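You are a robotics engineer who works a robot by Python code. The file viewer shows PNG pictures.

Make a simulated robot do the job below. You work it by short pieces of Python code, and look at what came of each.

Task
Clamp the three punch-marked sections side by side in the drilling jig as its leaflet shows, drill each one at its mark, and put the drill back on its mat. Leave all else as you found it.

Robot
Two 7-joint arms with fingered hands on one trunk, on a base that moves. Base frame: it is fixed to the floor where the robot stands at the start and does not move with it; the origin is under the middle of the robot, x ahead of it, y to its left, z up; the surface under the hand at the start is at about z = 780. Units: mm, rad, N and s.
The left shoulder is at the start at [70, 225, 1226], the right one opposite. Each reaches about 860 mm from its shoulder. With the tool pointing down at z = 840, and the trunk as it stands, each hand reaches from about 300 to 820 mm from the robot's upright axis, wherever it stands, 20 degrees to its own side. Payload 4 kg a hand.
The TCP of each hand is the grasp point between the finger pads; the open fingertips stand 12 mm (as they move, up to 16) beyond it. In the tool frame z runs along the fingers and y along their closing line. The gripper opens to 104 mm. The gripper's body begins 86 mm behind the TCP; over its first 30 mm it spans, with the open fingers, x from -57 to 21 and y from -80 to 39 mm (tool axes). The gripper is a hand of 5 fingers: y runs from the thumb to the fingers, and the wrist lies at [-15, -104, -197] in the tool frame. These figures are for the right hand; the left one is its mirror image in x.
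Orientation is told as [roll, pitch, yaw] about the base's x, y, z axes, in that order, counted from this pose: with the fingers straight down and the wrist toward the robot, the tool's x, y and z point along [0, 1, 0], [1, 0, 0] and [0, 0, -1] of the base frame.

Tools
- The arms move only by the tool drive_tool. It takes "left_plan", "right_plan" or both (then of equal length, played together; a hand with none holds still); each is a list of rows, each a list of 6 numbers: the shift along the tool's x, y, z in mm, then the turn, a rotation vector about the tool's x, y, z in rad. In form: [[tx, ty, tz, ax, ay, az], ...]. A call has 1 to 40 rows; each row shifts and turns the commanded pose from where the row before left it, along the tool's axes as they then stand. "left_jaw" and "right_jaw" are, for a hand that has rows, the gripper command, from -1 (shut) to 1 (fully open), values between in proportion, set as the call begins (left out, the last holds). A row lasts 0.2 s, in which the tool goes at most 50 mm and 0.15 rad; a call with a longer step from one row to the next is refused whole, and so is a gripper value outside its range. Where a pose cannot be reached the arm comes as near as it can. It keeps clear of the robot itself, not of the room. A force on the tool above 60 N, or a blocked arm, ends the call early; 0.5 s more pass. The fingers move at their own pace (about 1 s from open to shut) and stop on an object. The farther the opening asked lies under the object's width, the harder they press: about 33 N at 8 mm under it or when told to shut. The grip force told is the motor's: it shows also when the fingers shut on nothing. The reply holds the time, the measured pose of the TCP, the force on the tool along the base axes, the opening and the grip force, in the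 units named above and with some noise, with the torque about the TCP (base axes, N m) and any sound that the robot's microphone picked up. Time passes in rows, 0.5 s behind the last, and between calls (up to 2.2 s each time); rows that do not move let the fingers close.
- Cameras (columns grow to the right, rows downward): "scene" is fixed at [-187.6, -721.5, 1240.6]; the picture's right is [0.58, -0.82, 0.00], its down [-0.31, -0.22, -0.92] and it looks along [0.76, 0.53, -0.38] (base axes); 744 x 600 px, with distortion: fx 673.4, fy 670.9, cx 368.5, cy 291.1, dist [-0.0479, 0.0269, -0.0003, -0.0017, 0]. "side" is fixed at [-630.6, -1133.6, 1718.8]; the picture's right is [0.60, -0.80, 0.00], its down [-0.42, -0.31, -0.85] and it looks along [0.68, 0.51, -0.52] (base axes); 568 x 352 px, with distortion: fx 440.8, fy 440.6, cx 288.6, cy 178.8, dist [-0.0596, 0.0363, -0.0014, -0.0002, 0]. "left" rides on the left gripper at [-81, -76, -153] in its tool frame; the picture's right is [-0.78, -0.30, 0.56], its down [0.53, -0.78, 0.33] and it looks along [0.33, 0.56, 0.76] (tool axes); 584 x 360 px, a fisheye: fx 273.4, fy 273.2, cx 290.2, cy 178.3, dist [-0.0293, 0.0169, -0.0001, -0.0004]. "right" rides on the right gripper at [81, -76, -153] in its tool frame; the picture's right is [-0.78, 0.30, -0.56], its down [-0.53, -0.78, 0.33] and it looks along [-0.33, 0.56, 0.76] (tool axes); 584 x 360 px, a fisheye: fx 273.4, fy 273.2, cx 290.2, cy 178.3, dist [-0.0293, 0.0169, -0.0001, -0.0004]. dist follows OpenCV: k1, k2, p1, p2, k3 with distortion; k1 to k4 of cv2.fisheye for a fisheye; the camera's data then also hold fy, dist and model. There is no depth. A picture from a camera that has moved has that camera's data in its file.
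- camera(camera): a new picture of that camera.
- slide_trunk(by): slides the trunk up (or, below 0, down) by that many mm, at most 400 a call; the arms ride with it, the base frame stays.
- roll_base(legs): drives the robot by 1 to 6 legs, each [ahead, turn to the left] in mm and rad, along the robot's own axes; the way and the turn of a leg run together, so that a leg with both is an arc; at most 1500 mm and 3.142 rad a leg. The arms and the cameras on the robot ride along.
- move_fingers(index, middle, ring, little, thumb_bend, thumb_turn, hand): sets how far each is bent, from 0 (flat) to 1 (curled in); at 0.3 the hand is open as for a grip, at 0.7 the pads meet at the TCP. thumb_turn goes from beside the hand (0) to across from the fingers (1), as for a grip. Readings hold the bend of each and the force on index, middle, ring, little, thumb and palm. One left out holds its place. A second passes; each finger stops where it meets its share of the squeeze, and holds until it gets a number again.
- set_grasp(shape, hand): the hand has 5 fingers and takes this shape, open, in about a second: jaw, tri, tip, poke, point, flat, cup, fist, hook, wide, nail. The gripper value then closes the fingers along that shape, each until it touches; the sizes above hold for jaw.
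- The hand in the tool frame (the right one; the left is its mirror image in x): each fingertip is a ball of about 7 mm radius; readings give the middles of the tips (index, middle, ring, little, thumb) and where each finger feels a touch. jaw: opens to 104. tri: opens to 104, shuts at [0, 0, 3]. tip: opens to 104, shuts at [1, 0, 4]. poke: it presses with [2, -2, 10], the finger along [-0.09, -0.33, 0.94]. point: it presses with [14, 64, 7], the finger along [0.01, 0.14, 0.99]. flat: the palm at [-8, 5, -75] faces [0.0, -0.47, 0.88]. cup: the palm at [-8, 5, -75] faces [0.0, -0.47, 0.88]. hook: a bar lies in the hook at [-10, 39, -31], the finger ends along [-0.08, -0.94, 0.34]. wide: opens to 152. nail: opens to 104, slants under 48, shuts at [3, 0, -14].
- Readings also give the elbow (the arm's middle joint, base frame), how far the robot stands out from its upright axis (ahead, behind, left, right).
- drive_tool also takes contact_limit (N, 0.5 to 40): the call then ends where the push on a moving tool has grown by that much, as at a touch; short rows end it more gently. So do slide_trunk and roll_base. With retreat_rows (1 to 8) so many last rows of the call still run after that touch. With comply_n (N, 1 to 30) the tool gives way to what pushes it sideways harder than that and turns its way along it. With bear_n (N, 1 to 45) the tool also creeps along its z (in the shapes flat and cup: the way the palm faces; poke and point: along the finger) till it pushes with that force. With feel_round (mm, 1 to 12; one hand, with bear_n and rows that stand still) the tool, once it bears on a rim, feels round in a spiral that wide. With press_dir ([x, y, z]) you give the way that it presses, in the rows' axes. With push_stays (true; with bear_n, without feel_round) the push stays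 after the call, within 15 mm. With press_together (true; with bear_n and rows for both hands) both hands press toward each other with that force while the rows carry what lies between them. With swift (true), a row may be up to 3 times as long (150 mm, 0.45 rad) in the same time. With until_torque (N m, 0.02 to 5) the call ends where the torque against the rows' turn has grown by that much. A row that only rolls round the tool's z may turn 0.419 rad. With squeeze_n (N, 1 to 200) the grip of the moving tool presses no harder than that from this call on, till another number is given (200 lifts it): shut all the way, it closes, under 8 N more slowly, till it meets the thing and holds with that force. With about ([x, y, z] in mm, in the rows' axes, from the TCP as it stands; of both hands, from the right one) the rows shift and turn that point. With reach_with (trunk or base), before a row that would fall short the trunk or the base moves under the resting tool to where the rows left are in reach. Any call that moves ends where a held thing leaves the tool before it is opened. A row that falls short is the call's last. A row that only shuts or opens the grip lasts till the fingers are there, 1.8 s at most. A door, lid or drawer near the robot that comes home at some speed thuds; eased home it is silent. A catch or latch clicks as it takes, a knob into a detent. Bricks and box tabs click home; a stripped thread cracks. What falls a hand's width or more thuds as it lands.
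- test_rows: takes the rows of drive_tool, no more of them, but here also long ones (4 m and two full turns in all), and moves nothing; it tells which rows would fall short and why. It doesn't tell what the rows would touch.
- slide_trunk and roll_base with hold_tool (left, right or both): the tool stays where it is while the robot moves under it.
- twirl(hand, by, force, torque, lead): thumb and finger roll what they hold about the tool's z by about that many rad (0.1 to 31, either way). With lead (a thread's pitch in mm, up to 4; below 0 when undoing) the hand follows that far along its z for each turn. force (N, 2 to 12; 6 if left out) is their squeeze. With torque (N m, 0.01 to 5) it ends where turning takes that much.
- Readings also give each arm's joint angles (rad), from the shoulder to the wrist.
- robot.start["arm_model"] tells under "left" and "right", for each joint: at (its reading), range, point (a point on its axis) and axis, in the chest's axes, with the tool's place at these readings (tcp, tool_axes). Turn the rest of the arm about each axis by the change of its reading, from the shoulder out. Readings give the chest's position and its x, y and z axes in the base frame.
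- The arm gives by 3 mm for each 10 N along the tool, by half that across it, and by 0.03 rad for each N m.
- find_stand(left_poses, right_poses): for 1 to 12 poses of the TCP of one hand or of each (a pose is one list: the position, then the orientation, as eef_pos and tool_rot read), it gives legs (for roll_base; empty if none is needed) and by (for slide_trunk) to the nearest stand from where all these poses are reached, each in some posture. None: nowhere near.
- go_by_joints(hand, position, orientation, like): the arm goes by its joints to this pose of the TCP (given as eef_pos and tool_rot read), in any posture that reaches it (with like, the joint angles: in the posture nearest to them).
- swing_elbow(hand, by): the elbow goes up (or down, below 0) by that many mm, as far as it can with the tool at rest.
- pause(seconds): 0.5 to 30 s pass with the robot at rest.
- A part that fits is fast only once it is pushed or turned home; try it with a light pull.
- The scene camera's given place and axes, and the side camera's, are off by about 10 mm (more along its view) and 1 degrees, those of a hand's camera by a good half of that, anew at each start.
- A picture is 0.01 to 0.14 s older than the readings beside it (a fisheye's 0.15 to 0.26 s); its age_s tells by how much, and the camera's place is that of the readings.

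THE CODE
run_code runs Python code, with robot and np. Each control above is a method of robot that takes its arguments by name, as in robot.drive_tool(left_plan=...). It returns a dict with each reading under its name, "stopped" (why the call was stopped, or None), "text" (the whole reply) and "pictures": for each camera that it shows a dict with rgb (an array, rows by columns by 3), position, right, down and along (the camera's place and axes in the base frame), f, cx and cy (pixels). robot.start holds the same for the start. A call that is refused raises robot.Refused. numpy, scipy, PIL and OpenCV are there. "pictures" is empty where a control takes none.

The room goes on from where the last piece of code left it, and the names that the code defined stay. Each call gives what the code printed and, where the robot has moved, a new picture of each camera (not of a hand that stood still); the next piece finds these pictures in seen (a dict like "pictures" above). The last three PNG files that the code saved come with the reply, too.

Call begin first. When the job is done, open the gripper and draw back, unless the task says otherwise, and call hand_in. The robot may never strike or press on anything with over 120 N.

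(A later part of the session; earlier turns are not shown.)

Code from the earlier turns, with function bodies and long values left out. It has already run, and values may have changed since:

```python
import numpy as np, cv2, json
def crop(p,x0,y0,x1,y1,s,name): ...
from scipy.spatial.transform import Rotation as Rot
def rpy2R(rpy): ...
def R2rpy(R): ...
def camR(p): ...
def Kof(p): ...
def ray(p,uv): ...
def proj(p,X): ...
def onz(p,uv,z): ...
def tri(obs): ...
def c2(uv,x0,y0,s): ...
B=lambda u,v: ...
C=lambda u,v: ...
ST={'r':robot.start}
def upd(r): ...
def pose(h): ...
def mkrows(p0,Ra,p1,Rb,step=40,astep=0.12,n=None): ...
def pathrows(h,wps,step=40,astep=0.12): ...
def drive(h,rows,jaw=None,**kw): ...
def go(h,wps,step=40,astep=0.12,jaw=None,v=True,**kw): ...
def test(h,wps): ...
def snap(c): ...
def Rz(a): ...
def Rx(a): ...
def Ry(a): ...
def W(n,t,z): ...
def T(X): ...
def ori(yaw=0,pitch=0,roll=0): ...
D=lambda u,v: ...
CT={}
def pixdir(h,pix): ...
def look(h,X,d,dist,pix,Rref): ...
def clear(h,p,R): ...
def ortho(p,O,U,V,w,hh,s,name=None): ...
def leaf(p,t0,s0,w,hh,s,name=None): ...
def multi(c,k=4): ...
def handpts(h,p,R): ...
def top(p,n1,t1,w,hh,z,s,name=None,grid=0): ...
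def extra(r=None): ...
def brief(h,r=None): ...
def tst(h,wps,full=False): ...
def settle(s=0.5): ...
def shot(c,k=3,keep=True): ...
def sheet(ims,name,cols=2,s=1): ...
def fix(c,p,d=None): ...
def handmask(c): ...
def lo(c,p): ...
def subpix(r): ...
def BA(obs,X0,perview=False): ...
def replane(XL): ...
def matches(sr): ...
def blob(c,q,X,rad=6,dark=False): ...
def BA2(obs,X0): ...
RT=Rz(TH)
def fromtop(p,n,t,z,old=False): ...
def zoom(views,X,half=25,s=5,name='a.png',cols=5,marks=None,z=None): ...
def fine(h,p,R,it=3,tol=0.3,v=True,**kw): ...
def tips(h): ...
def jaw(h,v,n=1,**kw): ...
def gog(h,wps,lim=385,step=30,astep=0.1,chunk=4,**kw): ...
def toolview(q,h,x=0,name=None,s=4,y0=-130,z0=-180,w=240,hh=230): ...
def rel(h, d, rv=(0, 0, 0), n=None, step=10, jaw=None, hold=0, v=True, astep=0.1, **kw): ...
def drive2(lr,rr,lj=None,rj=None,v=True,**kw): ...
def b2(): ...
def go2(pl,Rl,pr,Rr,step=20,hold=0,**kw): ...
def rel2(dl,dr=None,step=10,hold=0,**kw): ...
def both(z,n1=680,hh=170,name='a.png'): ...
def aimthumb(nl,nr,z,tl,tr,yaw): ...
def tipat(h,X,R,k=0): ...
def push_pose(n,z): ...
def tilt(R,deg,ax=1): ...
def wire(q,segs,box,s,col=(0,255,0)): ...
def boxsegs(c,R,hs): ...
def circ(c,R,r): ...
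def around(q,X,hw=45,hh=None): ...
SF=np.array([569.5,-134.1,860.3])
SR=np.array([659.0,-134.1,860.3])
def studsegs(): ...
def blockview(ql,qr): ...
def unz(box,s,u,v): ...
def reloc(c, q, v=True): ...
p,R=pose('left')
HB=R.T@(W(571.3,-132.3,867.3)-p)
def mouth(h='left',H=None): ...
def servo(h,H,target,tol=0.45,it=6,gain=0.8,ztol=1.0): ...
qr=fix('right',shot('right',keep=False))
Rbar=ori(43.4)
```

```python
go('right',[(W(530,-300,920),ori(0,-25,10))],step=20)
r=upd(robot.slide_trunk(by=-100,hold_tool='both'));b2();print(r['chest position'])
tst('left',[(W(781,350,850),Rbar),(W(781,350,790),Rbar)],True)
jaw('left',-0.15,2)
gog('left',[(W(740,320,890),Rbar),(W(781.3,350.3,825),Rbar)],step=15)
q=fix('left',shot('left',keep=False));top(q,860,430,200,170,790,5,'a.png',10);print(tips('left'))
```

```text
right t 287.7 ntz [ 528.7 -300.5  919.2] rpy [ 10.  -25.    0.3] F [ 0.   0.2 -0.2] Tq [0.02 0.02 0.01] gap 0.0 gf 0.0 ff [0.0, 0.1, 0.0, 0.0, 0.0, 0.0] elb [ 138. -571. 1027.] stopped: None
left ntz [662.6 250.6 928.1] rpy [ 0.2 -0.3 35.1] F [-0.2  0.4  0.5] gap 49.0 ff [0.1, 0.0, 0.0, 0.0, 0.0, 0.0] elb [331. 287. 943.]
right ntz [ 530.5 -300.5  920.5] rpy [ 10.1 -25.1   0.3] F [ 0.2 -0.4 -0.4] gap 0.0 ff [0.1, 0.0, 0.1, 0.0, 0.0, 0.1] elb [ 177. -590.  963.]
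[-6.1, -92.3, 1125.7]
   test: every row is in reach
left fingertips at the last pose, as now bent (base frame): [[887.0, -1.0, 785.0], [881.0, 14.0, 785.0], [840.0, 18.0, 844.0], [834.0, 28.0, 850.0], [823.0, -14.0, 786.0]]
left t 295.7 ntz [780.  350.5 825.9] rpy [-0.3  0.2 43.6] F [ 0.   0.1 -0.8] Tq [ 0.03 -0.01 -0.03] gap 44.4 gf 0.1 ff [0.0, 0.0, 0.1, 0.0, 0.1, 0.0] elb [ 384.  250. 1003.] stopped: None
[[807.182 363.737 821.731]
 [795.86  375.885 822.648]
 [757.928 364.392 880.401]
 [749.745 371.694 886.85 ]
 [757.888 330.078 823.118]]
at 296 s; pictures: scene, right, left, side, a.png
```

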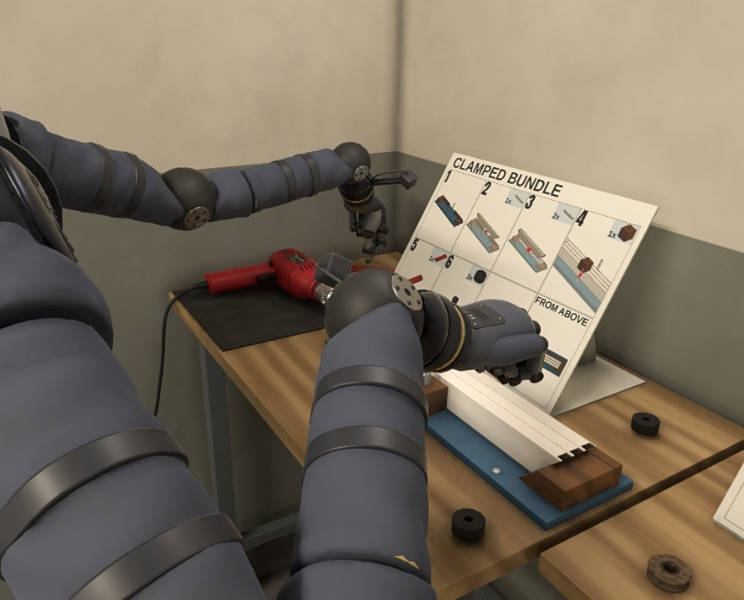

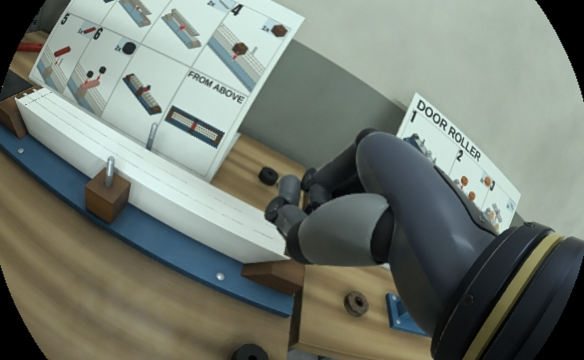

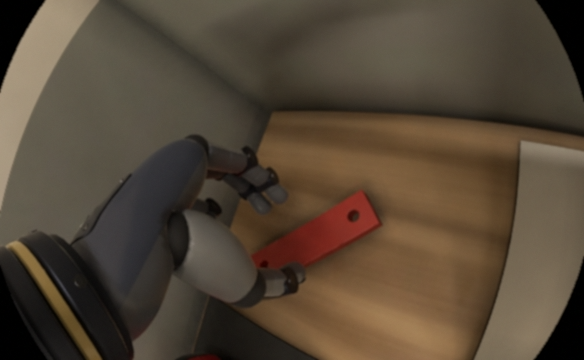

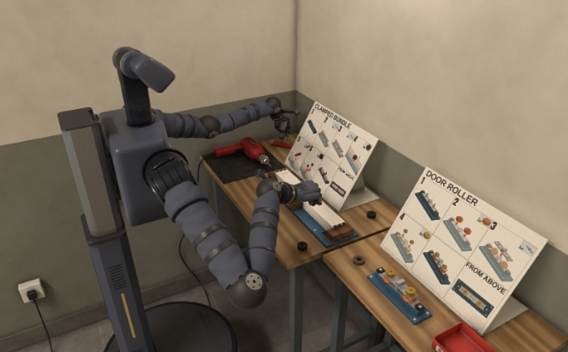

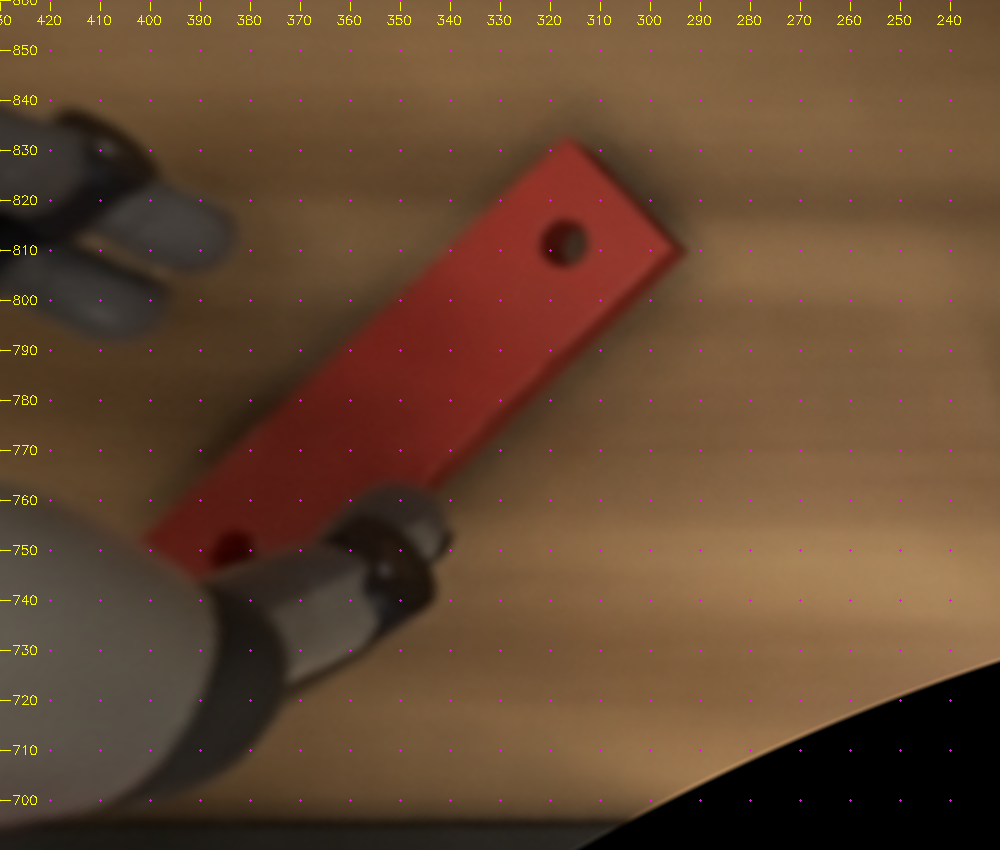

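```python
Rbar=ori(43.4,-1.5)
jaw('left',-0.25,2)
go('left',[(W(781,350.2,798),Rbar)],step=5,contact_limit=3)
rel('left',(0,0,-11),step=1,contact_limit=2.5);print(tips('left')[[0,1,4]])
r=drive('left',[[0]*6]*5,-1,squeeze_n=12,bear_n=3);brief('left');print(tips('left')[[0,1,4]])
GB=pose('left')
rel('left',(0,0,20),step=4,hold=1);print(ST['r']['left_fingertips'])
```

```text
left t 298.8 ntz [782.8 350.1 798.4] rpy [-0.1 -1.5 43.5] F [-0.9 -0.1 -0.1] Tq [-0.01 -0.04 -0.03] gap 39.5 gf 0.0 ff [0.1, 0.0, 0.0, 0.0, 0.1, 0.1] elb [385. 248. 993.] stopped: None
left t 301.1 ntz [782.9 349.3 792.6] rpy [-0.1 -1.5 43.5] F [0.  0.2 0.9] Tq [ 0.02 -0.01  0.  ] gap 39.3 gf 0.1 ff [0.0, 0.0, 0.0, 0.0, 0.6, 0.1] elb [384. 246. 994.] stopped: stopped in row 9 (left hand): the force on the tool changed by as much as was asked; the commanded pose now lies on the row's line, as far along as the tool got
   >> left_touch: [-, -, -, -, [-4.0, -31.5, 11.6]]
   >> stopped in row 9 (left hand): the force on the tool changed by as much as was asked; the commanded pose now lies on the row's line, as far along as the tool got
[[809.042 361.012 789.637]
 [796.06  373.093 789.49 ]
 [764.109 330.627 789.183]]
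left t 303.4 ntz [781.6 349.7 792.4] rpy [-0.1 -1.5 43.5] F [-1.  -0.3  4.2] Tq [-0.11  0.06 -0.01] gap 23.4 gf 11.8 ff [5.3, 5.9, 0.0, 0.0, 14.4, 0.1] elb [384. 246. 994.] stopped: None
   >> left_mean force: [-0.26, 0.2, 3.03]
   >> left_touch: [[-9.0, 10.6, 3.8], [8.6, 10.7, 3.9], -, -, [-1.5, -20.8, 4.9]]
   >> right_mean force: [0.12, 0.21, 0.02]
[[798.563 353.973 789.32 ]
 [786.33  367.455 788.913]
 [764.096 333.937 788.463]]
left t 305.0 ntz [783.3 351.1 810.1] rpy [-0.1 -1.7 43.5] F [ 0.4  0.1 -0.6] Tq [-0.   -0.02  0.  ] gap 23.3 gf 11.6 ff [5.4, 5.6, 0.0, 0.1, 10.9, 0.0] elb [384. 249. 993.] stopped: None
   >> left_touch: [[-9.2, 11.1, 4.6], [8.6, 10.6, 3.8], -, -, [0.1, -18.8, 2.8]]
[[-8.6, 15.2, 3.5], [7.9, 15.6, 3.5], [25.3, -4.1, -65.6], [37.1, -5.4, -70.4], [0.6, -23.6, 3.3]]
at 305 s; pictures: scene, left, side
```

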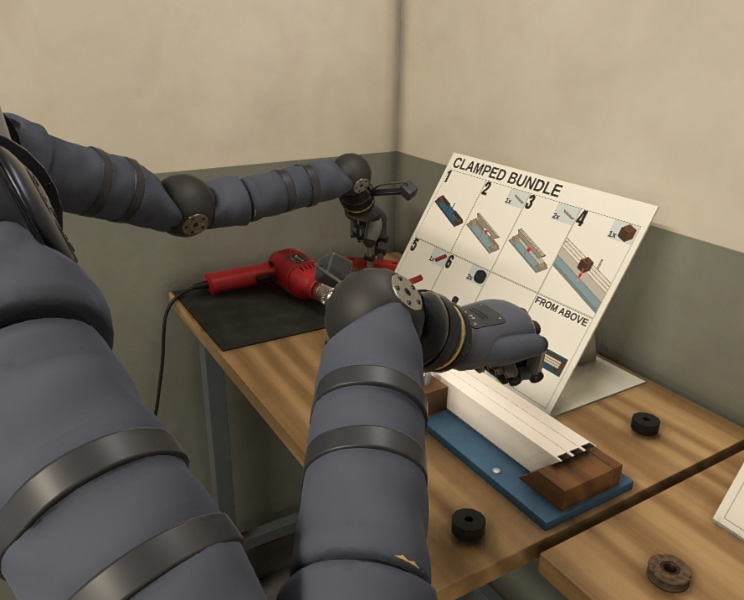

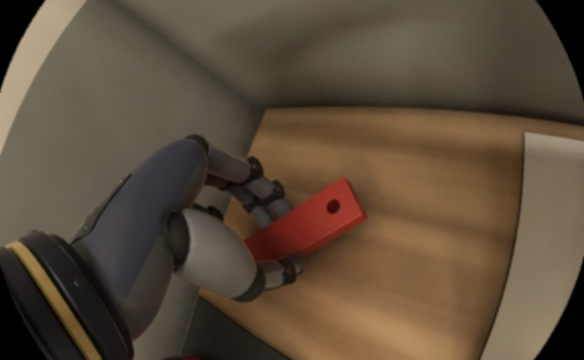

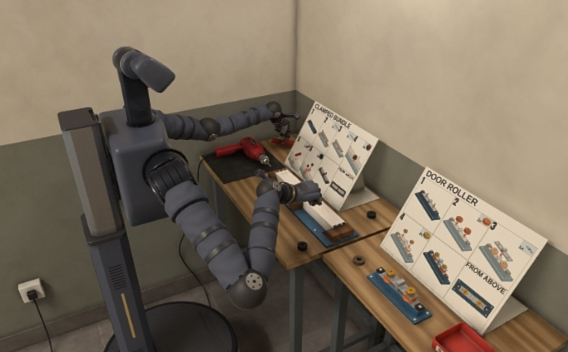

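```python
rel('left',(-10,-10,80),step=10)
ok=gog('left',[(W(660,260,920),ori(35,-1.5))],step=15)
r=upd(robot.slide_trunk(by=100,hold_tool='both'));b2()
Rbar2=ori(-90,-1.5)
ok=gog('left',[(W(580,60,930),ori(-10,-1.5)),(W(590,-70,930),ori(-55,-1.5)),(W(614,-130,900),Rbar2)],step=20,astep=0.08)
```

```text
left t 307.4 ntz [771.7 338.7 889. ] rpy [-0.1 -1.5 43.5] F [ 0.   0.7 -1. ] Tq [ 0.02 -0.01  0.04] gap 23.3 gf 11.2 ff [5.4, 5.7, 0.0, 0.1, 11.0, 0.0] elb [ 384.  258. 1002.] stopped: None
   >> left_touch: [[-8.9, 10.5, 3.8], [8.6, 11.4, 2.9], -, -, [0.5, -18.8, 2.5]]
left t 310.8 ntz [659.7 263.2 922.8] rpy [-0.1 -1.5 35.2] F [ 1.3  0.2 -1.7] Tq [ 0.    0.   -0.04] gap 23.3 gf 11.8 ff [5.4, 6.4, 0.0, 0.0, 11.8, 0.1] elb [326. 292. 938.] stopped: None
   >> left_touch: [[-9.2, 11.3, 4.0], [8.9, 12.0, 4.3], -, -, [0.4, -18.1, 2.7]]
left ntz [658.2 262.7 920.8] rpy [-0.  -1.5 35.2] F [ 0.2 -0.1 -0.9] gap 23.0 ff [5.3, 6.1, 0.0, 0.1, 11.5, 0.0] elb [285. 289. 995.]
right ntz [ 529.3 -299.6  918. ] rpy [ 10.  -24.9   0.2] F [-0.6  0.4  0.6] gap 0.0 ff [0.0, 0.0, 0.0, 0.1, 0.1, 0.0] elb [ 140. -574. 1026.]
left t 322.9 ntz [ 613.3 -132.8  897.2] rpy [ -0.1  -1.7 -90.4] F [-0.4 -0.6 -0.8] Tq [-0.01 -0.03 -0.02] gap 22.8 gf 12.1 ff [5.4, 6.1, 0.0, 0.0, 11.5, 0.0] elb [ 377.  147. 1041.] stopped: None
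   >> left_touch: [[-9.2, 11.2, 3.6], [8.5, 11.5, 3.6], -, -, [-0.7, -19.5, 3.2]]
at 323 s; pictures: scene, left, side
```

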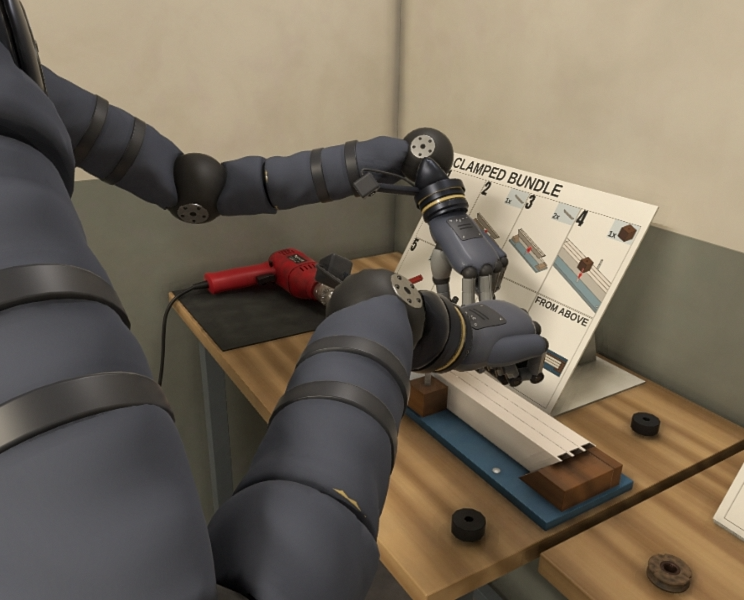

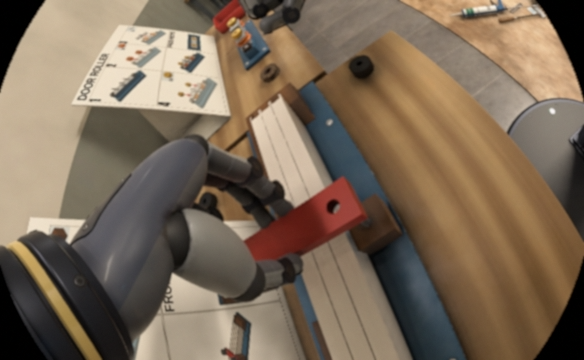

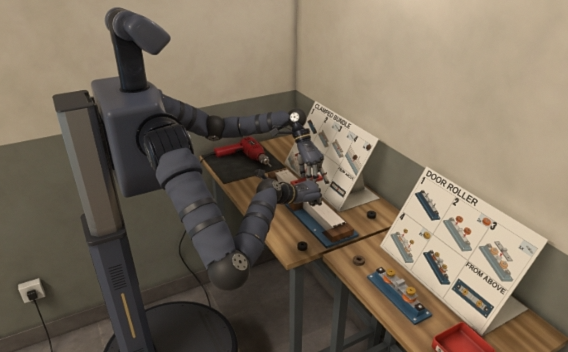

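```python
pp,RR=look('right',W(600,-134,870),W(0.84,0.15,-0.52),215,(150,130),ori(0));clear('right',pp,RR);print(T(pp+RR@CT['right'][0]))
go('right',[(pp+W(0,-20,20),RR),(pp,RR)],step=20,astep=0.08)
go('left',[(W(614,-133,880),Rbar2)],step=5,contact_limit=3)
BT=(GB[1].T@(W(781,350.1,785)-GB[0]),GB[1].T@RT@Rz(np.radians(43.4)))
def barview(ql,qr):
    p,R=pose('left');c=p+R@BT[0];Rk=R@BT[1];print('bar',T(c),np.degrees(Rot.from_matrix(RT.T@Rk).as_euler('xyz')))
    sg=boxsegs(c,Rk,np.array([15,59,5]))+[circ(c+Rk[:,2]*5+k*44.75*Rk[:,1],Rk,4.5) for k in(-1,1)]+studsegs()
    bs=[around(q,c-[0,0,0],75) for q in(ql,qr)]
    sheet([wire(q,sg,b,6) for q,b in zip((ql,qr),bs)],'a.png',2);return bs
ql=reloc('left',fix('left',shot('left',keep=False)));qr=reloc('right',fix('right',multi('right')));bl,br=barview(ql,qr)
```

```text
tcp [ 554.121 -252.331  881.118] rpy [  3.729 -29.212  -6.244] leaflet gap 161.40739361888052 zmin 862.8995340509431 tmax -138.7236291231676
[ 419.264 -166.274  981.884]
right t 324.2 ntz [ 552.1 -251.6  882.9] rpy [  3.8 -29.3  -6.4] F [-0.4  0.6 -0.4] Tq [-0.02  0.   -0.01] gap 0.0 gf 0.0 ff [0.0, 0.1, 0.1, 0.1, 0.0, 0.1] elb [ 158. -486.  950.] stopped: None
   >> left_touch: [[-9.1, 11.0, 3.8], [9.0, 11.4, 4.9], -, -, [-0.4, -19.8, 3.0]]
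left t 325.6 ntz [ 615.5 -131.8  879.5] rpy [ -0.1  -1.7 -90.3] F [-0.1 -0.  -1. ] Tq [-0.04  0.01  0.03] gap 22.8 gf 12.1 ff [5.4, 6.1, 0.1, 0.0, 11.5, 0.1] elb [ 369.  148. 1036.] stopped: None
   >> left_touch: [[-9.1, 10.5, 4.2], [9.3, 11.0, 3.8], -, -, [-0.2, -18.2, 3.4]]
left leaflet 3 screws 0 before [-0.89  0.07] rms 0.17 [-0.44  0.06 -0.04] [-0.4 -1.2  1.1]
right leaflet 21 screws 1 before [ 0.11 -0.17] rms 0.12 [ 0.08  0.19 -0.26] [0.5 0.2 1. ]
bar [ 616.254 -131.795  872.399] [ -0.057  -0.115 -90.444]
at 326 s; pictures: scene, right, left, side, a.png
```

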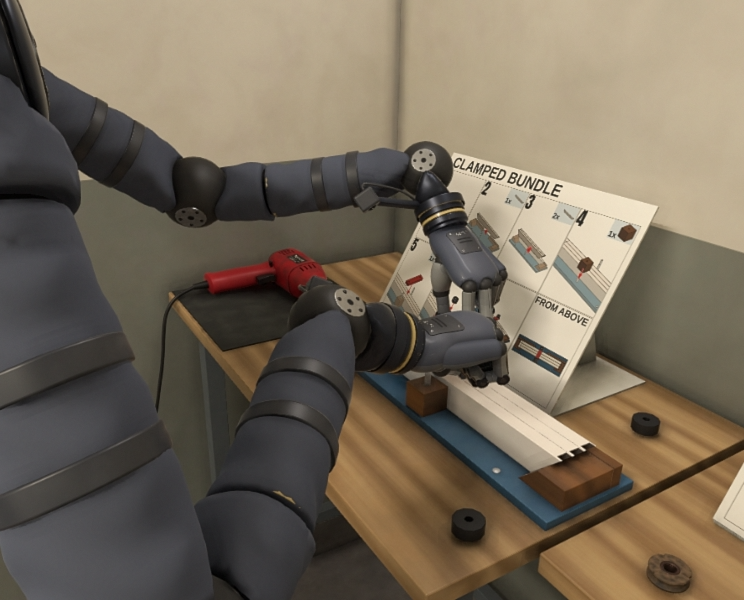

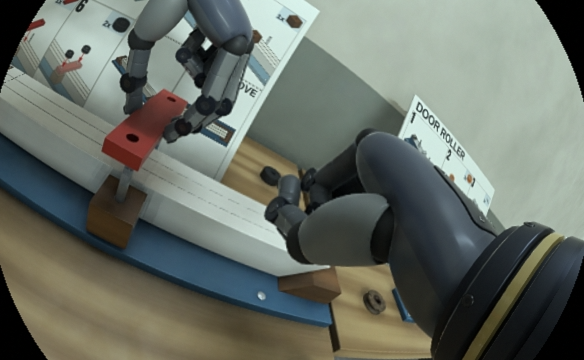

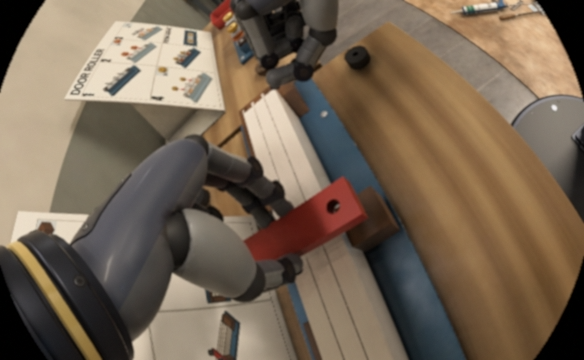

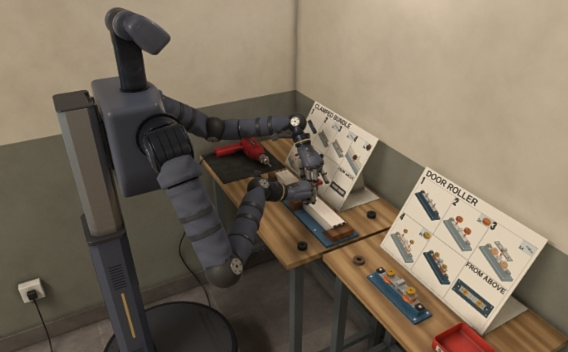

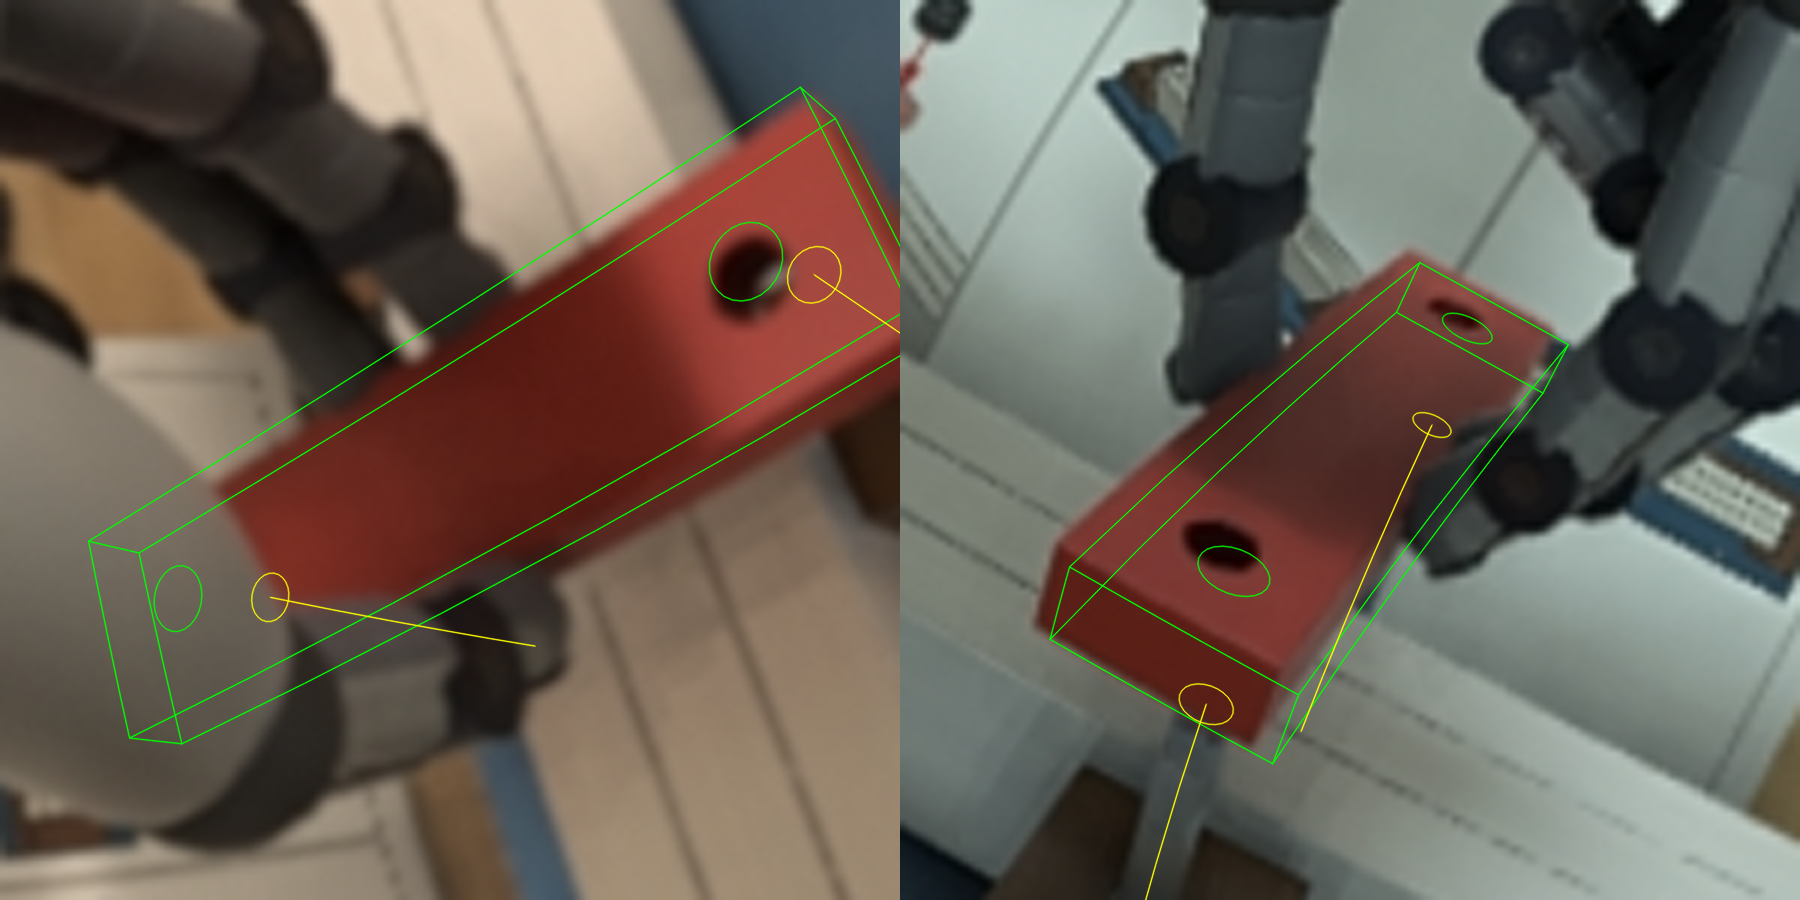

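```python
def darkc(q,uv,rad=11,ch=0):
    uv=np.array(uv,float)
    for _ in range(3):
        x,y=int(round(uv[0])),int(round(uv[1]));g=q['rgb'][y-rad:y+rad+1,x-rad:x+rad+1].astype(float)
        yy,xx=np.mgrid[-rad:rad+1,-rad:rad+1];a=g[...,0]-g[...,1];rr=np.hypot(xx,yy)
        bg=np.median(a[(rr>rad-2)&(rr<=rad)]);w=np.clip((bg*0.8-a)/(bg*0.3),0,1)*(rr<=rad-1)
        uv=np.array([x+(w*xx).sum()/w.sum(),y+(w*yy).sum()/w.sum()])
    return uv
def holes(ql,qr,gl,gr,gr2):
    a=darkc(ql,gl,11);b=darkc(qr,gr,10);b2_=darkc(qr,gr2,7)
    F,e=tri([(ql,a),(qr,b)])
    d=ray(qr,b2_)[0];o=qr['position']-F;bq=o@d;tt=-bq+np.sqrt(bq*bq-o@o+89.5**2);Bk=qr['position']+tt*d
    print('px',a,b,b2_,'front',T(F),e,'rear',T(Bk));return F,Bk
F,Bk=holes(ql,qr,unz(bl,6,750,280),unz(br,6,321,546),unz(br,6,554,313))
```

```text
px [332.735 206.098] [132.13  137.321] [175.361  91.558] front [ 571.496 -128.578  879.354] [0.4, 0.4] rear [ 660.632 -129.925  887.303]
at 326 s; pictures: none, as the robot has not moved
```

```python
def darkc2(q,uv,rx=6,ry=4,ang=25):
    uv=np.array(uv,float);ca,sa=np.cos(np.radians(ang)),np.sin(np.radians(ang))
    x,y=int(round(uv[0])),int(round(uv[1]));rad=rx+1;g=q['rgb'][y-rad:y+rad+1,x-rad:x+rad+1,0].astype(float)
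    yy,xx=np.mgrid[-rad:rad+1,-rad:rad+1];dx=xx+x-uv[0];dy=yy+y-uv[1];rr=np.hypot((dx*ca+dy*sa)/rx,(-dx*sa+dy*ca)/ry)
    bg=np.median(g[(rr>0.85)&(rr<1.15)]);w=np.clip((bg*0.9-g)/(bg*0.35),0,1)*(rr<1)
    return np.array([x+(w*xx).sum()/w.sum(),y+(w*yy).sum()/w.sum()])
def holes(ql,qr,gl,gr,gr2):
    a=darkc(ql,gl,11);b=darkc(qr,gr,10);b2_=darkc2(qr,gr2,7,4)
    F,e=tri([(ql,a),(qr,b)])
    d=ray(qr,b2_)[0];o=qr['position']-F;bq=o@d;tt=-bq+np.sqrt(bq*bq-o@o+89.5**2);Bk=qr['position']+tt*d
    print('px',a,b,b2_,gr2,'front',T(F),e,'rear',T(Bk));return F,Bk
F,Bk=holes(ql,qr,unz(bl,6,750,280),unz(br,6,321,546),unz(br,6,554,313))
p,R=pose('left');HF=R.T@(F-[0,0,10.5]-p);HR=R.T@(Bk-[0,0,10.5]-p)
dd=T(Bk-F);yaw=np.degrees(np.arctan2(dd[1],dd[0]));pit=np.degrees(np.arctan2(dd[2],dd[0]));print(yaw,pit)
print('stud in right view',proj(qr,W(569.5,-134.1,846)),unz(br,6,277,790))
```

```text
px [332.735 206.098] [132.13  137.321] [170.981  99.061] (170.91666666666669, 98.75) front [ 571.496 -128.578  879.354] [0.4, 0.4] rear [ 660.987 -129.27   878.289]
-0.44296733291182006 -0.681576303831684
stud in right view [[124.836 178.367]] (124.75, 178.25)
at 326 s; pictures: none, as the robot has not moved
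```

```python
HM=(HF+HR)/2
rel('left',(-2,-5.2,-4),(0,0,0.45),n=3,hold=1,v=False)
servo('left',HM,(614.25,-134.1,863.5));print(mouth('left',HF),mouth('left',HR))
ql=reloc('left',fix('left',shot('left',keep=False)));qr=reloc('right',fix('right',multi('right')))
p,R=pose('left');up=np.array([0,0,10.5])
F,Bk=holes(ql,qr,(332.7,206.1),proj(qr,p+R@HF+up)[0],proj(qr,p+R@HR+up)[0])
sg=[circ(X,RT,4.5) for X in(F,Bk)]+[([W(*S)+[0,0,14],W(S[0],S[1],792)],(255,255,0)) for S in(SF,SR)]
sheet([wire(q,sg,around(q,p,80),5) for q in(ql,qr)],'a.png',2)
```

```text
[ 613.34 -135.24  864.34]
    [ 614.6  -133.14  862.14]
    [ 614.75 -133.95  865.54]
    [ 613.2  -134.88  862.54]
    [ 614.27 -133.62  863.94]
    [ 614.97 -132.75  863.84]
[ 570.22  -132.904  864.105] [ 659.718 -132.593  863.576]
left leaflet 3 screws 0 before [0.02 0.22] rms 0.1 [-0.    0.11 -0.03] [-0.4 -0.  -0.2]
right leaflet 21 screws 1 before [ 0.   -0.16] rms 0.19 [-0.02  0.07 -0.41] [-0.   0.2  0.9]
px [332.483 206.476] [135.627 147.519] [172.706 105.639] [171.92  104.789] front [ 570.533 -133.613  874.157] [0.4, 0.4] rear [ 660.031 -133.768  873.626]
at 331 s; pictures: scene, left, side, a.png
```

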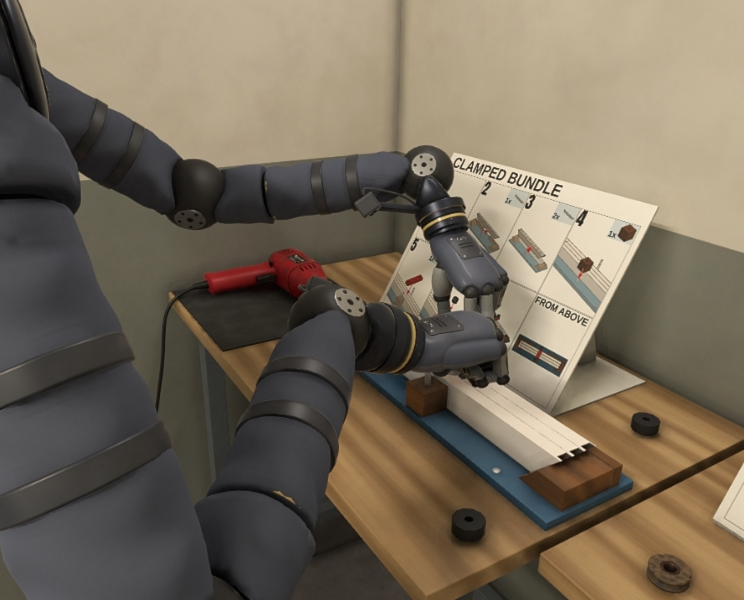

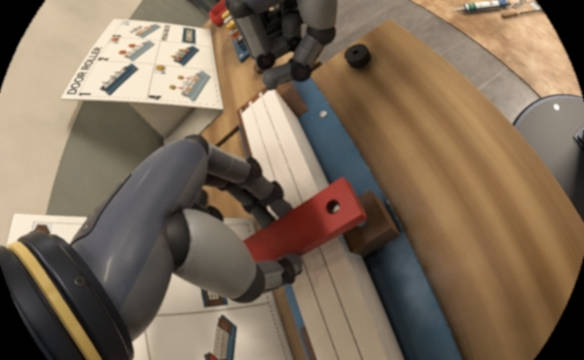

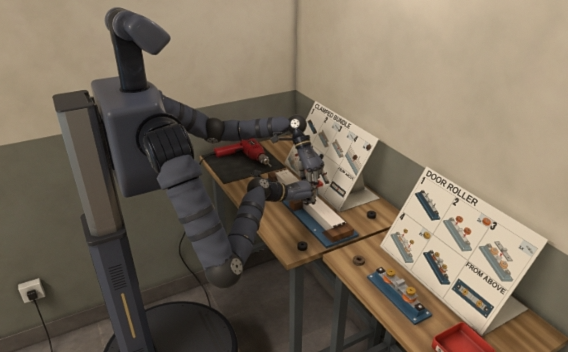

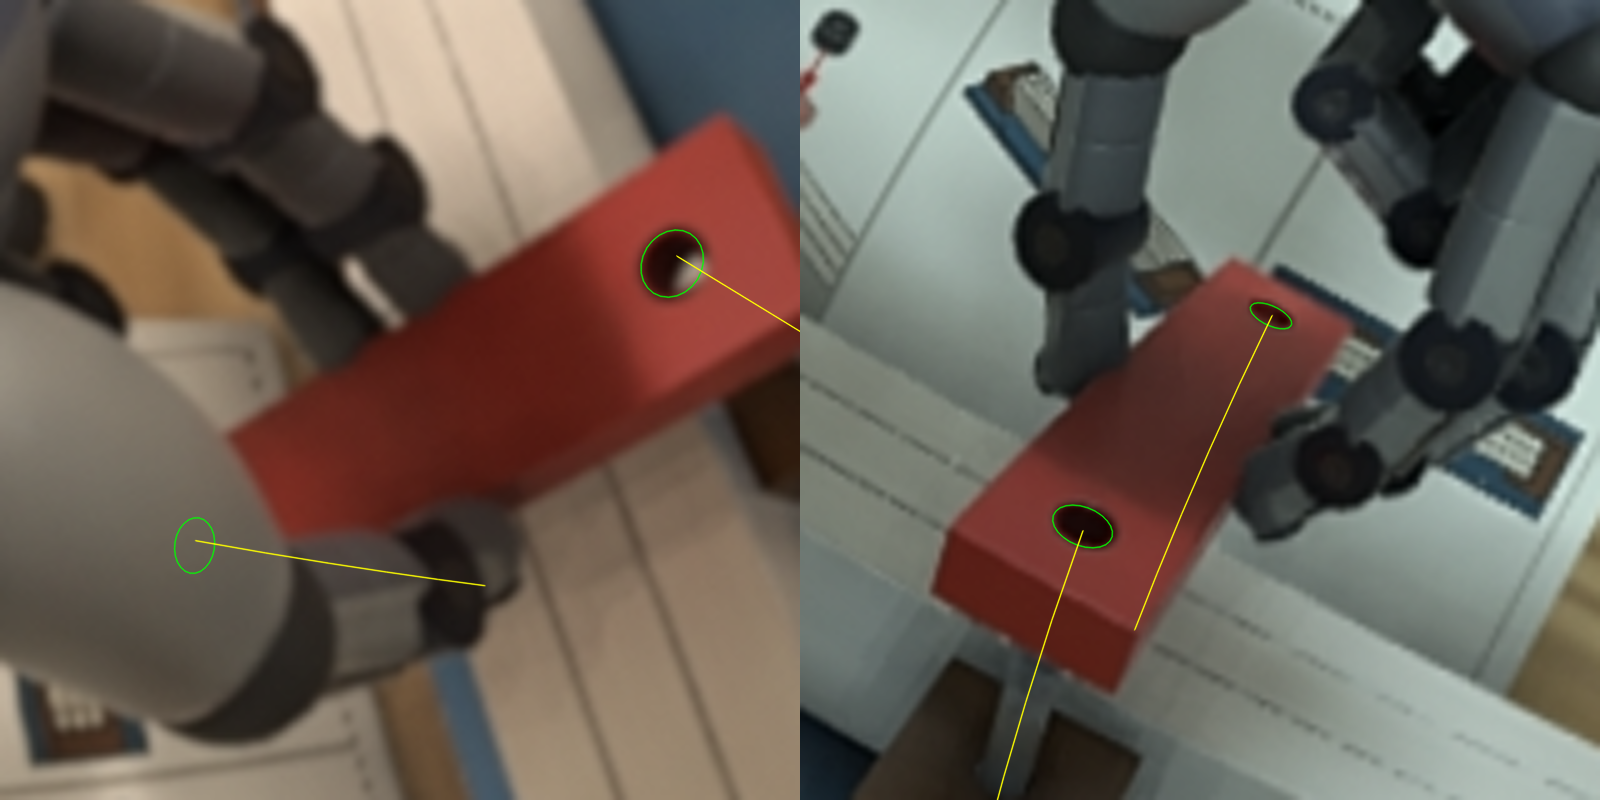

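```python
p,R=pose('left');HF=R.T@(F-[0,0,11.5]-p);HR=R.T@(Bk-[0,0,11.5]-p);HM=(HF+HR)/2
rel('left',(-0.6,-0.4,-1),n=1,v=False);print(mouth('left',HF),mouth('left',HR))
rel('left',(0,0,-10),step=1,contact_limit=2);print(mouth('left',HF),mouth('left',HR))
qr=fix('right',shot('right',keep=False));crop(qr,50,40,260,240,4,'a.png')
```

```text
[ 569.832 -137.659  861.501] [ 659.33  -137.816  860.88 ]
left t 332.8 ntz [ 613.5 -140.1  873.9] rpy [  0.2  -1.1 -89.7] F [-1.7  0.9 -0.1] Tq [-0.03 -0.    0.  ] gap 23.9 gf 12.2 ff [5.4, 6.6, 0.0, 0.0, 12.1, 0.1] elb [ 370.  139. 1035.] stopped: stopped in row 3 (left hand): the force on the tool changed by as much as was asked; the commanded pose now lies on the row's line, as far along as the tool got
   >> left_touch: [[-8.3, 10.5, 4.0], [9.6, 11.4, 4.0], -, -, [0.4, -19.1, 2.1]]
   >> stopped in row 3 (left hand): the force on the tool changed by as much as was asked; the commanded pose now lies on the row's line, as far along as the tool got
[ 569.783 -137.74   861.211] [ 659.28  -137.895  860.588]
at 333 s; pictures: scene, side, a.png
```

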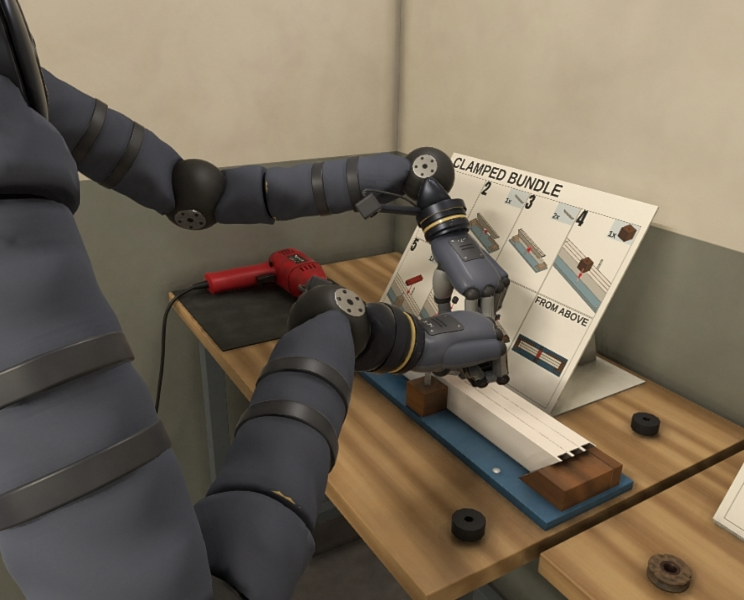

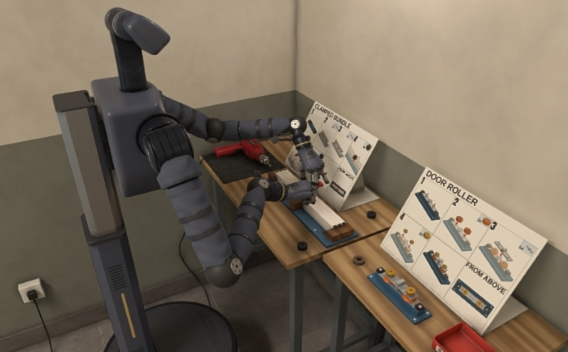

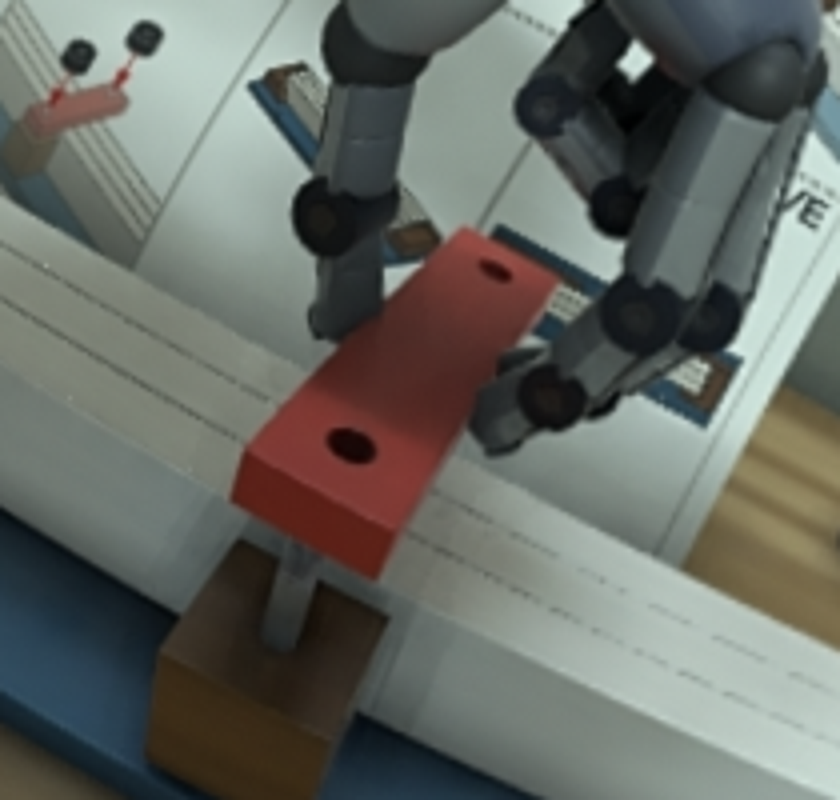

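```python
def st(h,d,n=1,hold=0,**kw):
    p,R=pose(h);rows=[list(R.T@W(*d)/n)+[0,0,0]]*n+[[0]*6]*hold
    rows=[[float(a) for a in r] for r in rows]
    r=drive(h,rows,**kw);p2,R2=pose(h)
    print(np.array(d),'->',T(p2-p).round(2),'rot',np.degrees(T(Rot.from_matrix(R2@R.T).as_rotvec())).round(2),'q',np.array(r[h+'_joint angles']),'F',T(r[h+'_force']).round(1),'STOP' if r['stopped'] else '');return r
for d in[(0,0,0)]*2+[(0,0,0.2)]*4+[(0,0,1)]*4+[(0,0,-1)]*4+[(0,-0.5,0)]*4+[(0,0,0)]*2: st('right',d)
```

```text
[0 0 0] -> [0. 0. 0.] rot [0. 0. 0.] q [ 0.133  0.588 -0.679  2.124 -0.398 -1.098  1.108] F [0.2 1.1 1. ] 
[0 0 0] -> [0. 0. 0.] rot [0. 0. 0.] q [ 0.133  0.588 -0.679  2.124 -0.398 -1.098  1.108] F [-0.7  0.7  0.5] 
[0.  0.  0.2] -> [0. 0. 0.] rot [0. 0. 0.] q [ 0.133  0.588 -0.679  2.124 -0.398 -1.098  1.108] F [-0.  -0.4  0.1] 
[0.  0.  0.2] -> [0.86 0.28 1.3 ] rot [0. 0. 0.] q [ 0.133  0.588 -0.679  2.126 -0.396 -1.101  1.107] F [-0.6  0.1 -0.3] 
[0.  0.  0.2] -> [-1.07 -1.03 -0.9 ] rot [0. 0. 0.] q [ 0.131  0.588 -0.679  2.128 -0.398 -1.101  1.107] F [-0.5 -0.6 -0.4] 
[0.  0.  0.2] -> [-0.08  0.18  0.  ] rot [0. 0. 0.] q [ 0.131  0.588 -0.679  2.128 -0.398 -1.101  1.108] F [ 0.1  0.3 -0.4] 
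[0 0 1] -> [-0.91  0.79  0.1 ] rot [0. 0. 0.] q [ 0.131  0.588 -0.679  2.129 -0.396 -1.105  1.107] F [ 0.   0.7 -0.9] 
[0 0 1] -> [ 0.08 -0.18  0.1 ] rot [0. 0. 0.] q [ 0.133  0.588 -0.677  2.129 -0.396 -1.105  1.105] F [-0.4 -0.1 -0.7] 
[0 0 1] -> [1.46 0.66 3.1 ] rot [0. 0. 0.] q [ 0.134  0.59  -0.675  2.131 -0.391 -1.107  1.103] F [ 0.3  1.  -0.3] 
[0 0 1] -> [-0.   -1.21 -0.5 ] rot [0. 0. 0.] q [ 0.136  0.59  -0.675  2.135 -0.387 -1.108  1.101] F [-0.6 -0.4 -0.1] 
[ 0  0 -1] -> [ 0.14  1.38 -0.3 ] rot [0. 0. 0.] q [ 0.136  0.588 -0.677  2.129 -0.391 -1.107  1.101] F [-0.6 -0.7 -0.9] 
[ 0  0 -1] -> [0.09 0.04 0.1 ] rot [0. 0. 0.] q [ 0.136  0.588 -0.677  2.129 -0.391 -1.107  1.101] F [ 0.3  0.  -0.4] 
[ 0  0 -1] -> [-0.45 -1.19 -1.1 ] rot [0. 0. 0.] q [ 0.134  0.586 -0.677  2.126 -0.394 -1.103  1.103] F [-0.4  0.1  0.3] 
[ 0  0 -1] -> [ 0.03  0.89 -2.  ] rot [0. 0. 0.] q [ 0.133  0.586 -0.677  2.124 -0.396 -1.1    1.105] F [-0.1  0.2 -0.5] 
[ 0.  -0.5  0. ] -> [ 0.   0.  -0.1] rot [0. 0. 0.] q [ 0.133  0.586 -0.677  2.124 -0.396 -1.1    1.105] F [-0.1 -1.5  0.1] 
[ 0.  -0.5  0. ] -> [ 1.32 -0.5   0.8 ] rot [0. 0. 0.] q [ 0.131  0.59  -0.675  2.126 -0.396 -1.098  1.107] F [ 0.4  0.1 -0.7] 
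[ 0.  -0.5  0. ] -> [0. 0. 0.] rot [0. 0. 0.] q [ 0.131  0.59  -0.675  2.126 -0.396 -1.098  1.107] F [-0.4 -0.2  0.2] 
[ 0.  -0.5  0. ] -> [-2.1  -2.38 -0.5 ] rot [0. 0. 0.] q [ 0.127  0.593 -0.674  2.128 -0.394 -1.096  1.107] F [-1.3 -0.6 -0.1] 
[0 0 0] -> [-0.04  0.09  0.  ] rot [0. 0. 0.] q [ 0.127  0.593 -0.674  2.128 -0.394 -1.096  1.108] F [0.1 0.8 0.8] 
[0 0 0] -> [-0.09 -0.04 -0.1 ] rot [0. 0. 0.] q [ 0.127  0.592 -0.674  2.128 -0.394 -1.098  1.107] F [1.2 0.8 0.2]
at 341 s; pictures: scene, side
```

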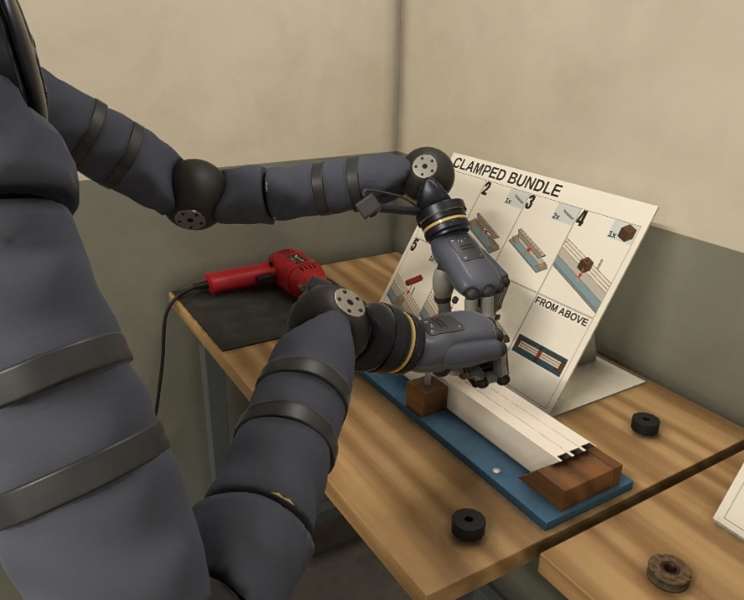

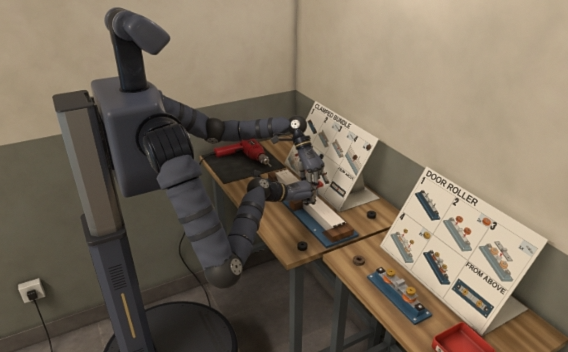

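```python
def trunk(by,v=True,h='left',**kw):
    r=upd(robot.slide_trunk(by=float(by),**kw))
    if v: print('trunk',by,'chest z',r['chest position'][2],'F',T(r[h+'_force']).round(1),'stopped',r['stopped'] and r['stopped'][:70])
    return r
rng=np.random.default_rng(0)
def align(h,Hs,targets,tol=0.5,it=30,gain=0.3,v=True):
    # retry small steps till the points Hs (tool frame) lie over the targets (n,t)
    best=9
    for k in range(it):
        E=np.array([np.array(t_[:2])-mouth(h,H)[:2] for H,t_ in zip(Hs,targets)]);m=np.linalg.norm(E,axis=1).max();best=min(best,m)
        if m<tol+0.01*max(0,k-12): break
        e=E.mean(0);g=1.0 if np.linalg.norm(e)>3.5 else gain;rv=(0,0,0)
        if len(Hs)==2:
            a=mouth(h,Hs[1])-mouth(h,Hs[0]);b=np.array(targets[1][:2])-np.array(targets[0][:2])
            rv=(0,0,gain*np.degrees(np.arctan2(a[0]*b[1]-a[1]*b[0],a[:2]@b)))
        d=np.r_[e*g,0]+rng.normal(0,0.12,3)*[1,1,0]
        rel(h,d,rv,n=1,v=False)
    if v: print('aligned after',k,'err',E.round(2).tolist(),'z',[round(mouth(h,H)[2],1) for H in Hs])
    return m
trunk(4)
align('left',[HF,HR],[SF,SR])
ql=reloc('left',fix('left',shot('left',keep=False)));qr=reloc('right',fix('right',multi('right')))
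p,R=pose('left');up=np.array([0,0,11.5])
F,Bk=holes(ql,qr,(332.7,206.1),proj(qr,p+R@HF+up)[0],proj(qr,p+R@HR+up)[0])
```

```text
trunk 4 chest z 1229.8 F [-0.4  0.2 -0.2] stopped None
aligned after 20 err [[-0.26, -0.25], [-0.26, -0.09]] z [np.float64(865.0), np.float64(864.4)]
left leaflet 3 screws 1 before [-1.92  0.08] rms 0.12 [-1.03  0.12  1.31] [-1.1 -4.2  0.8]
right leaflet 22 screws 1 before [0.13 0.03] rms 0.09 [ 0.71  0.11 -0.15] [-0.4 -1.1  0.1]
px [332.659 206.576] [130.373 149.922] [169.678 105.902] [169.952 107.176] front [ 570.19  -132.647  875.337] [0.4, 0.4] rear [ 659.674 -133.231  876.889]
at 352 s; pictures: scene, right, left, side
```

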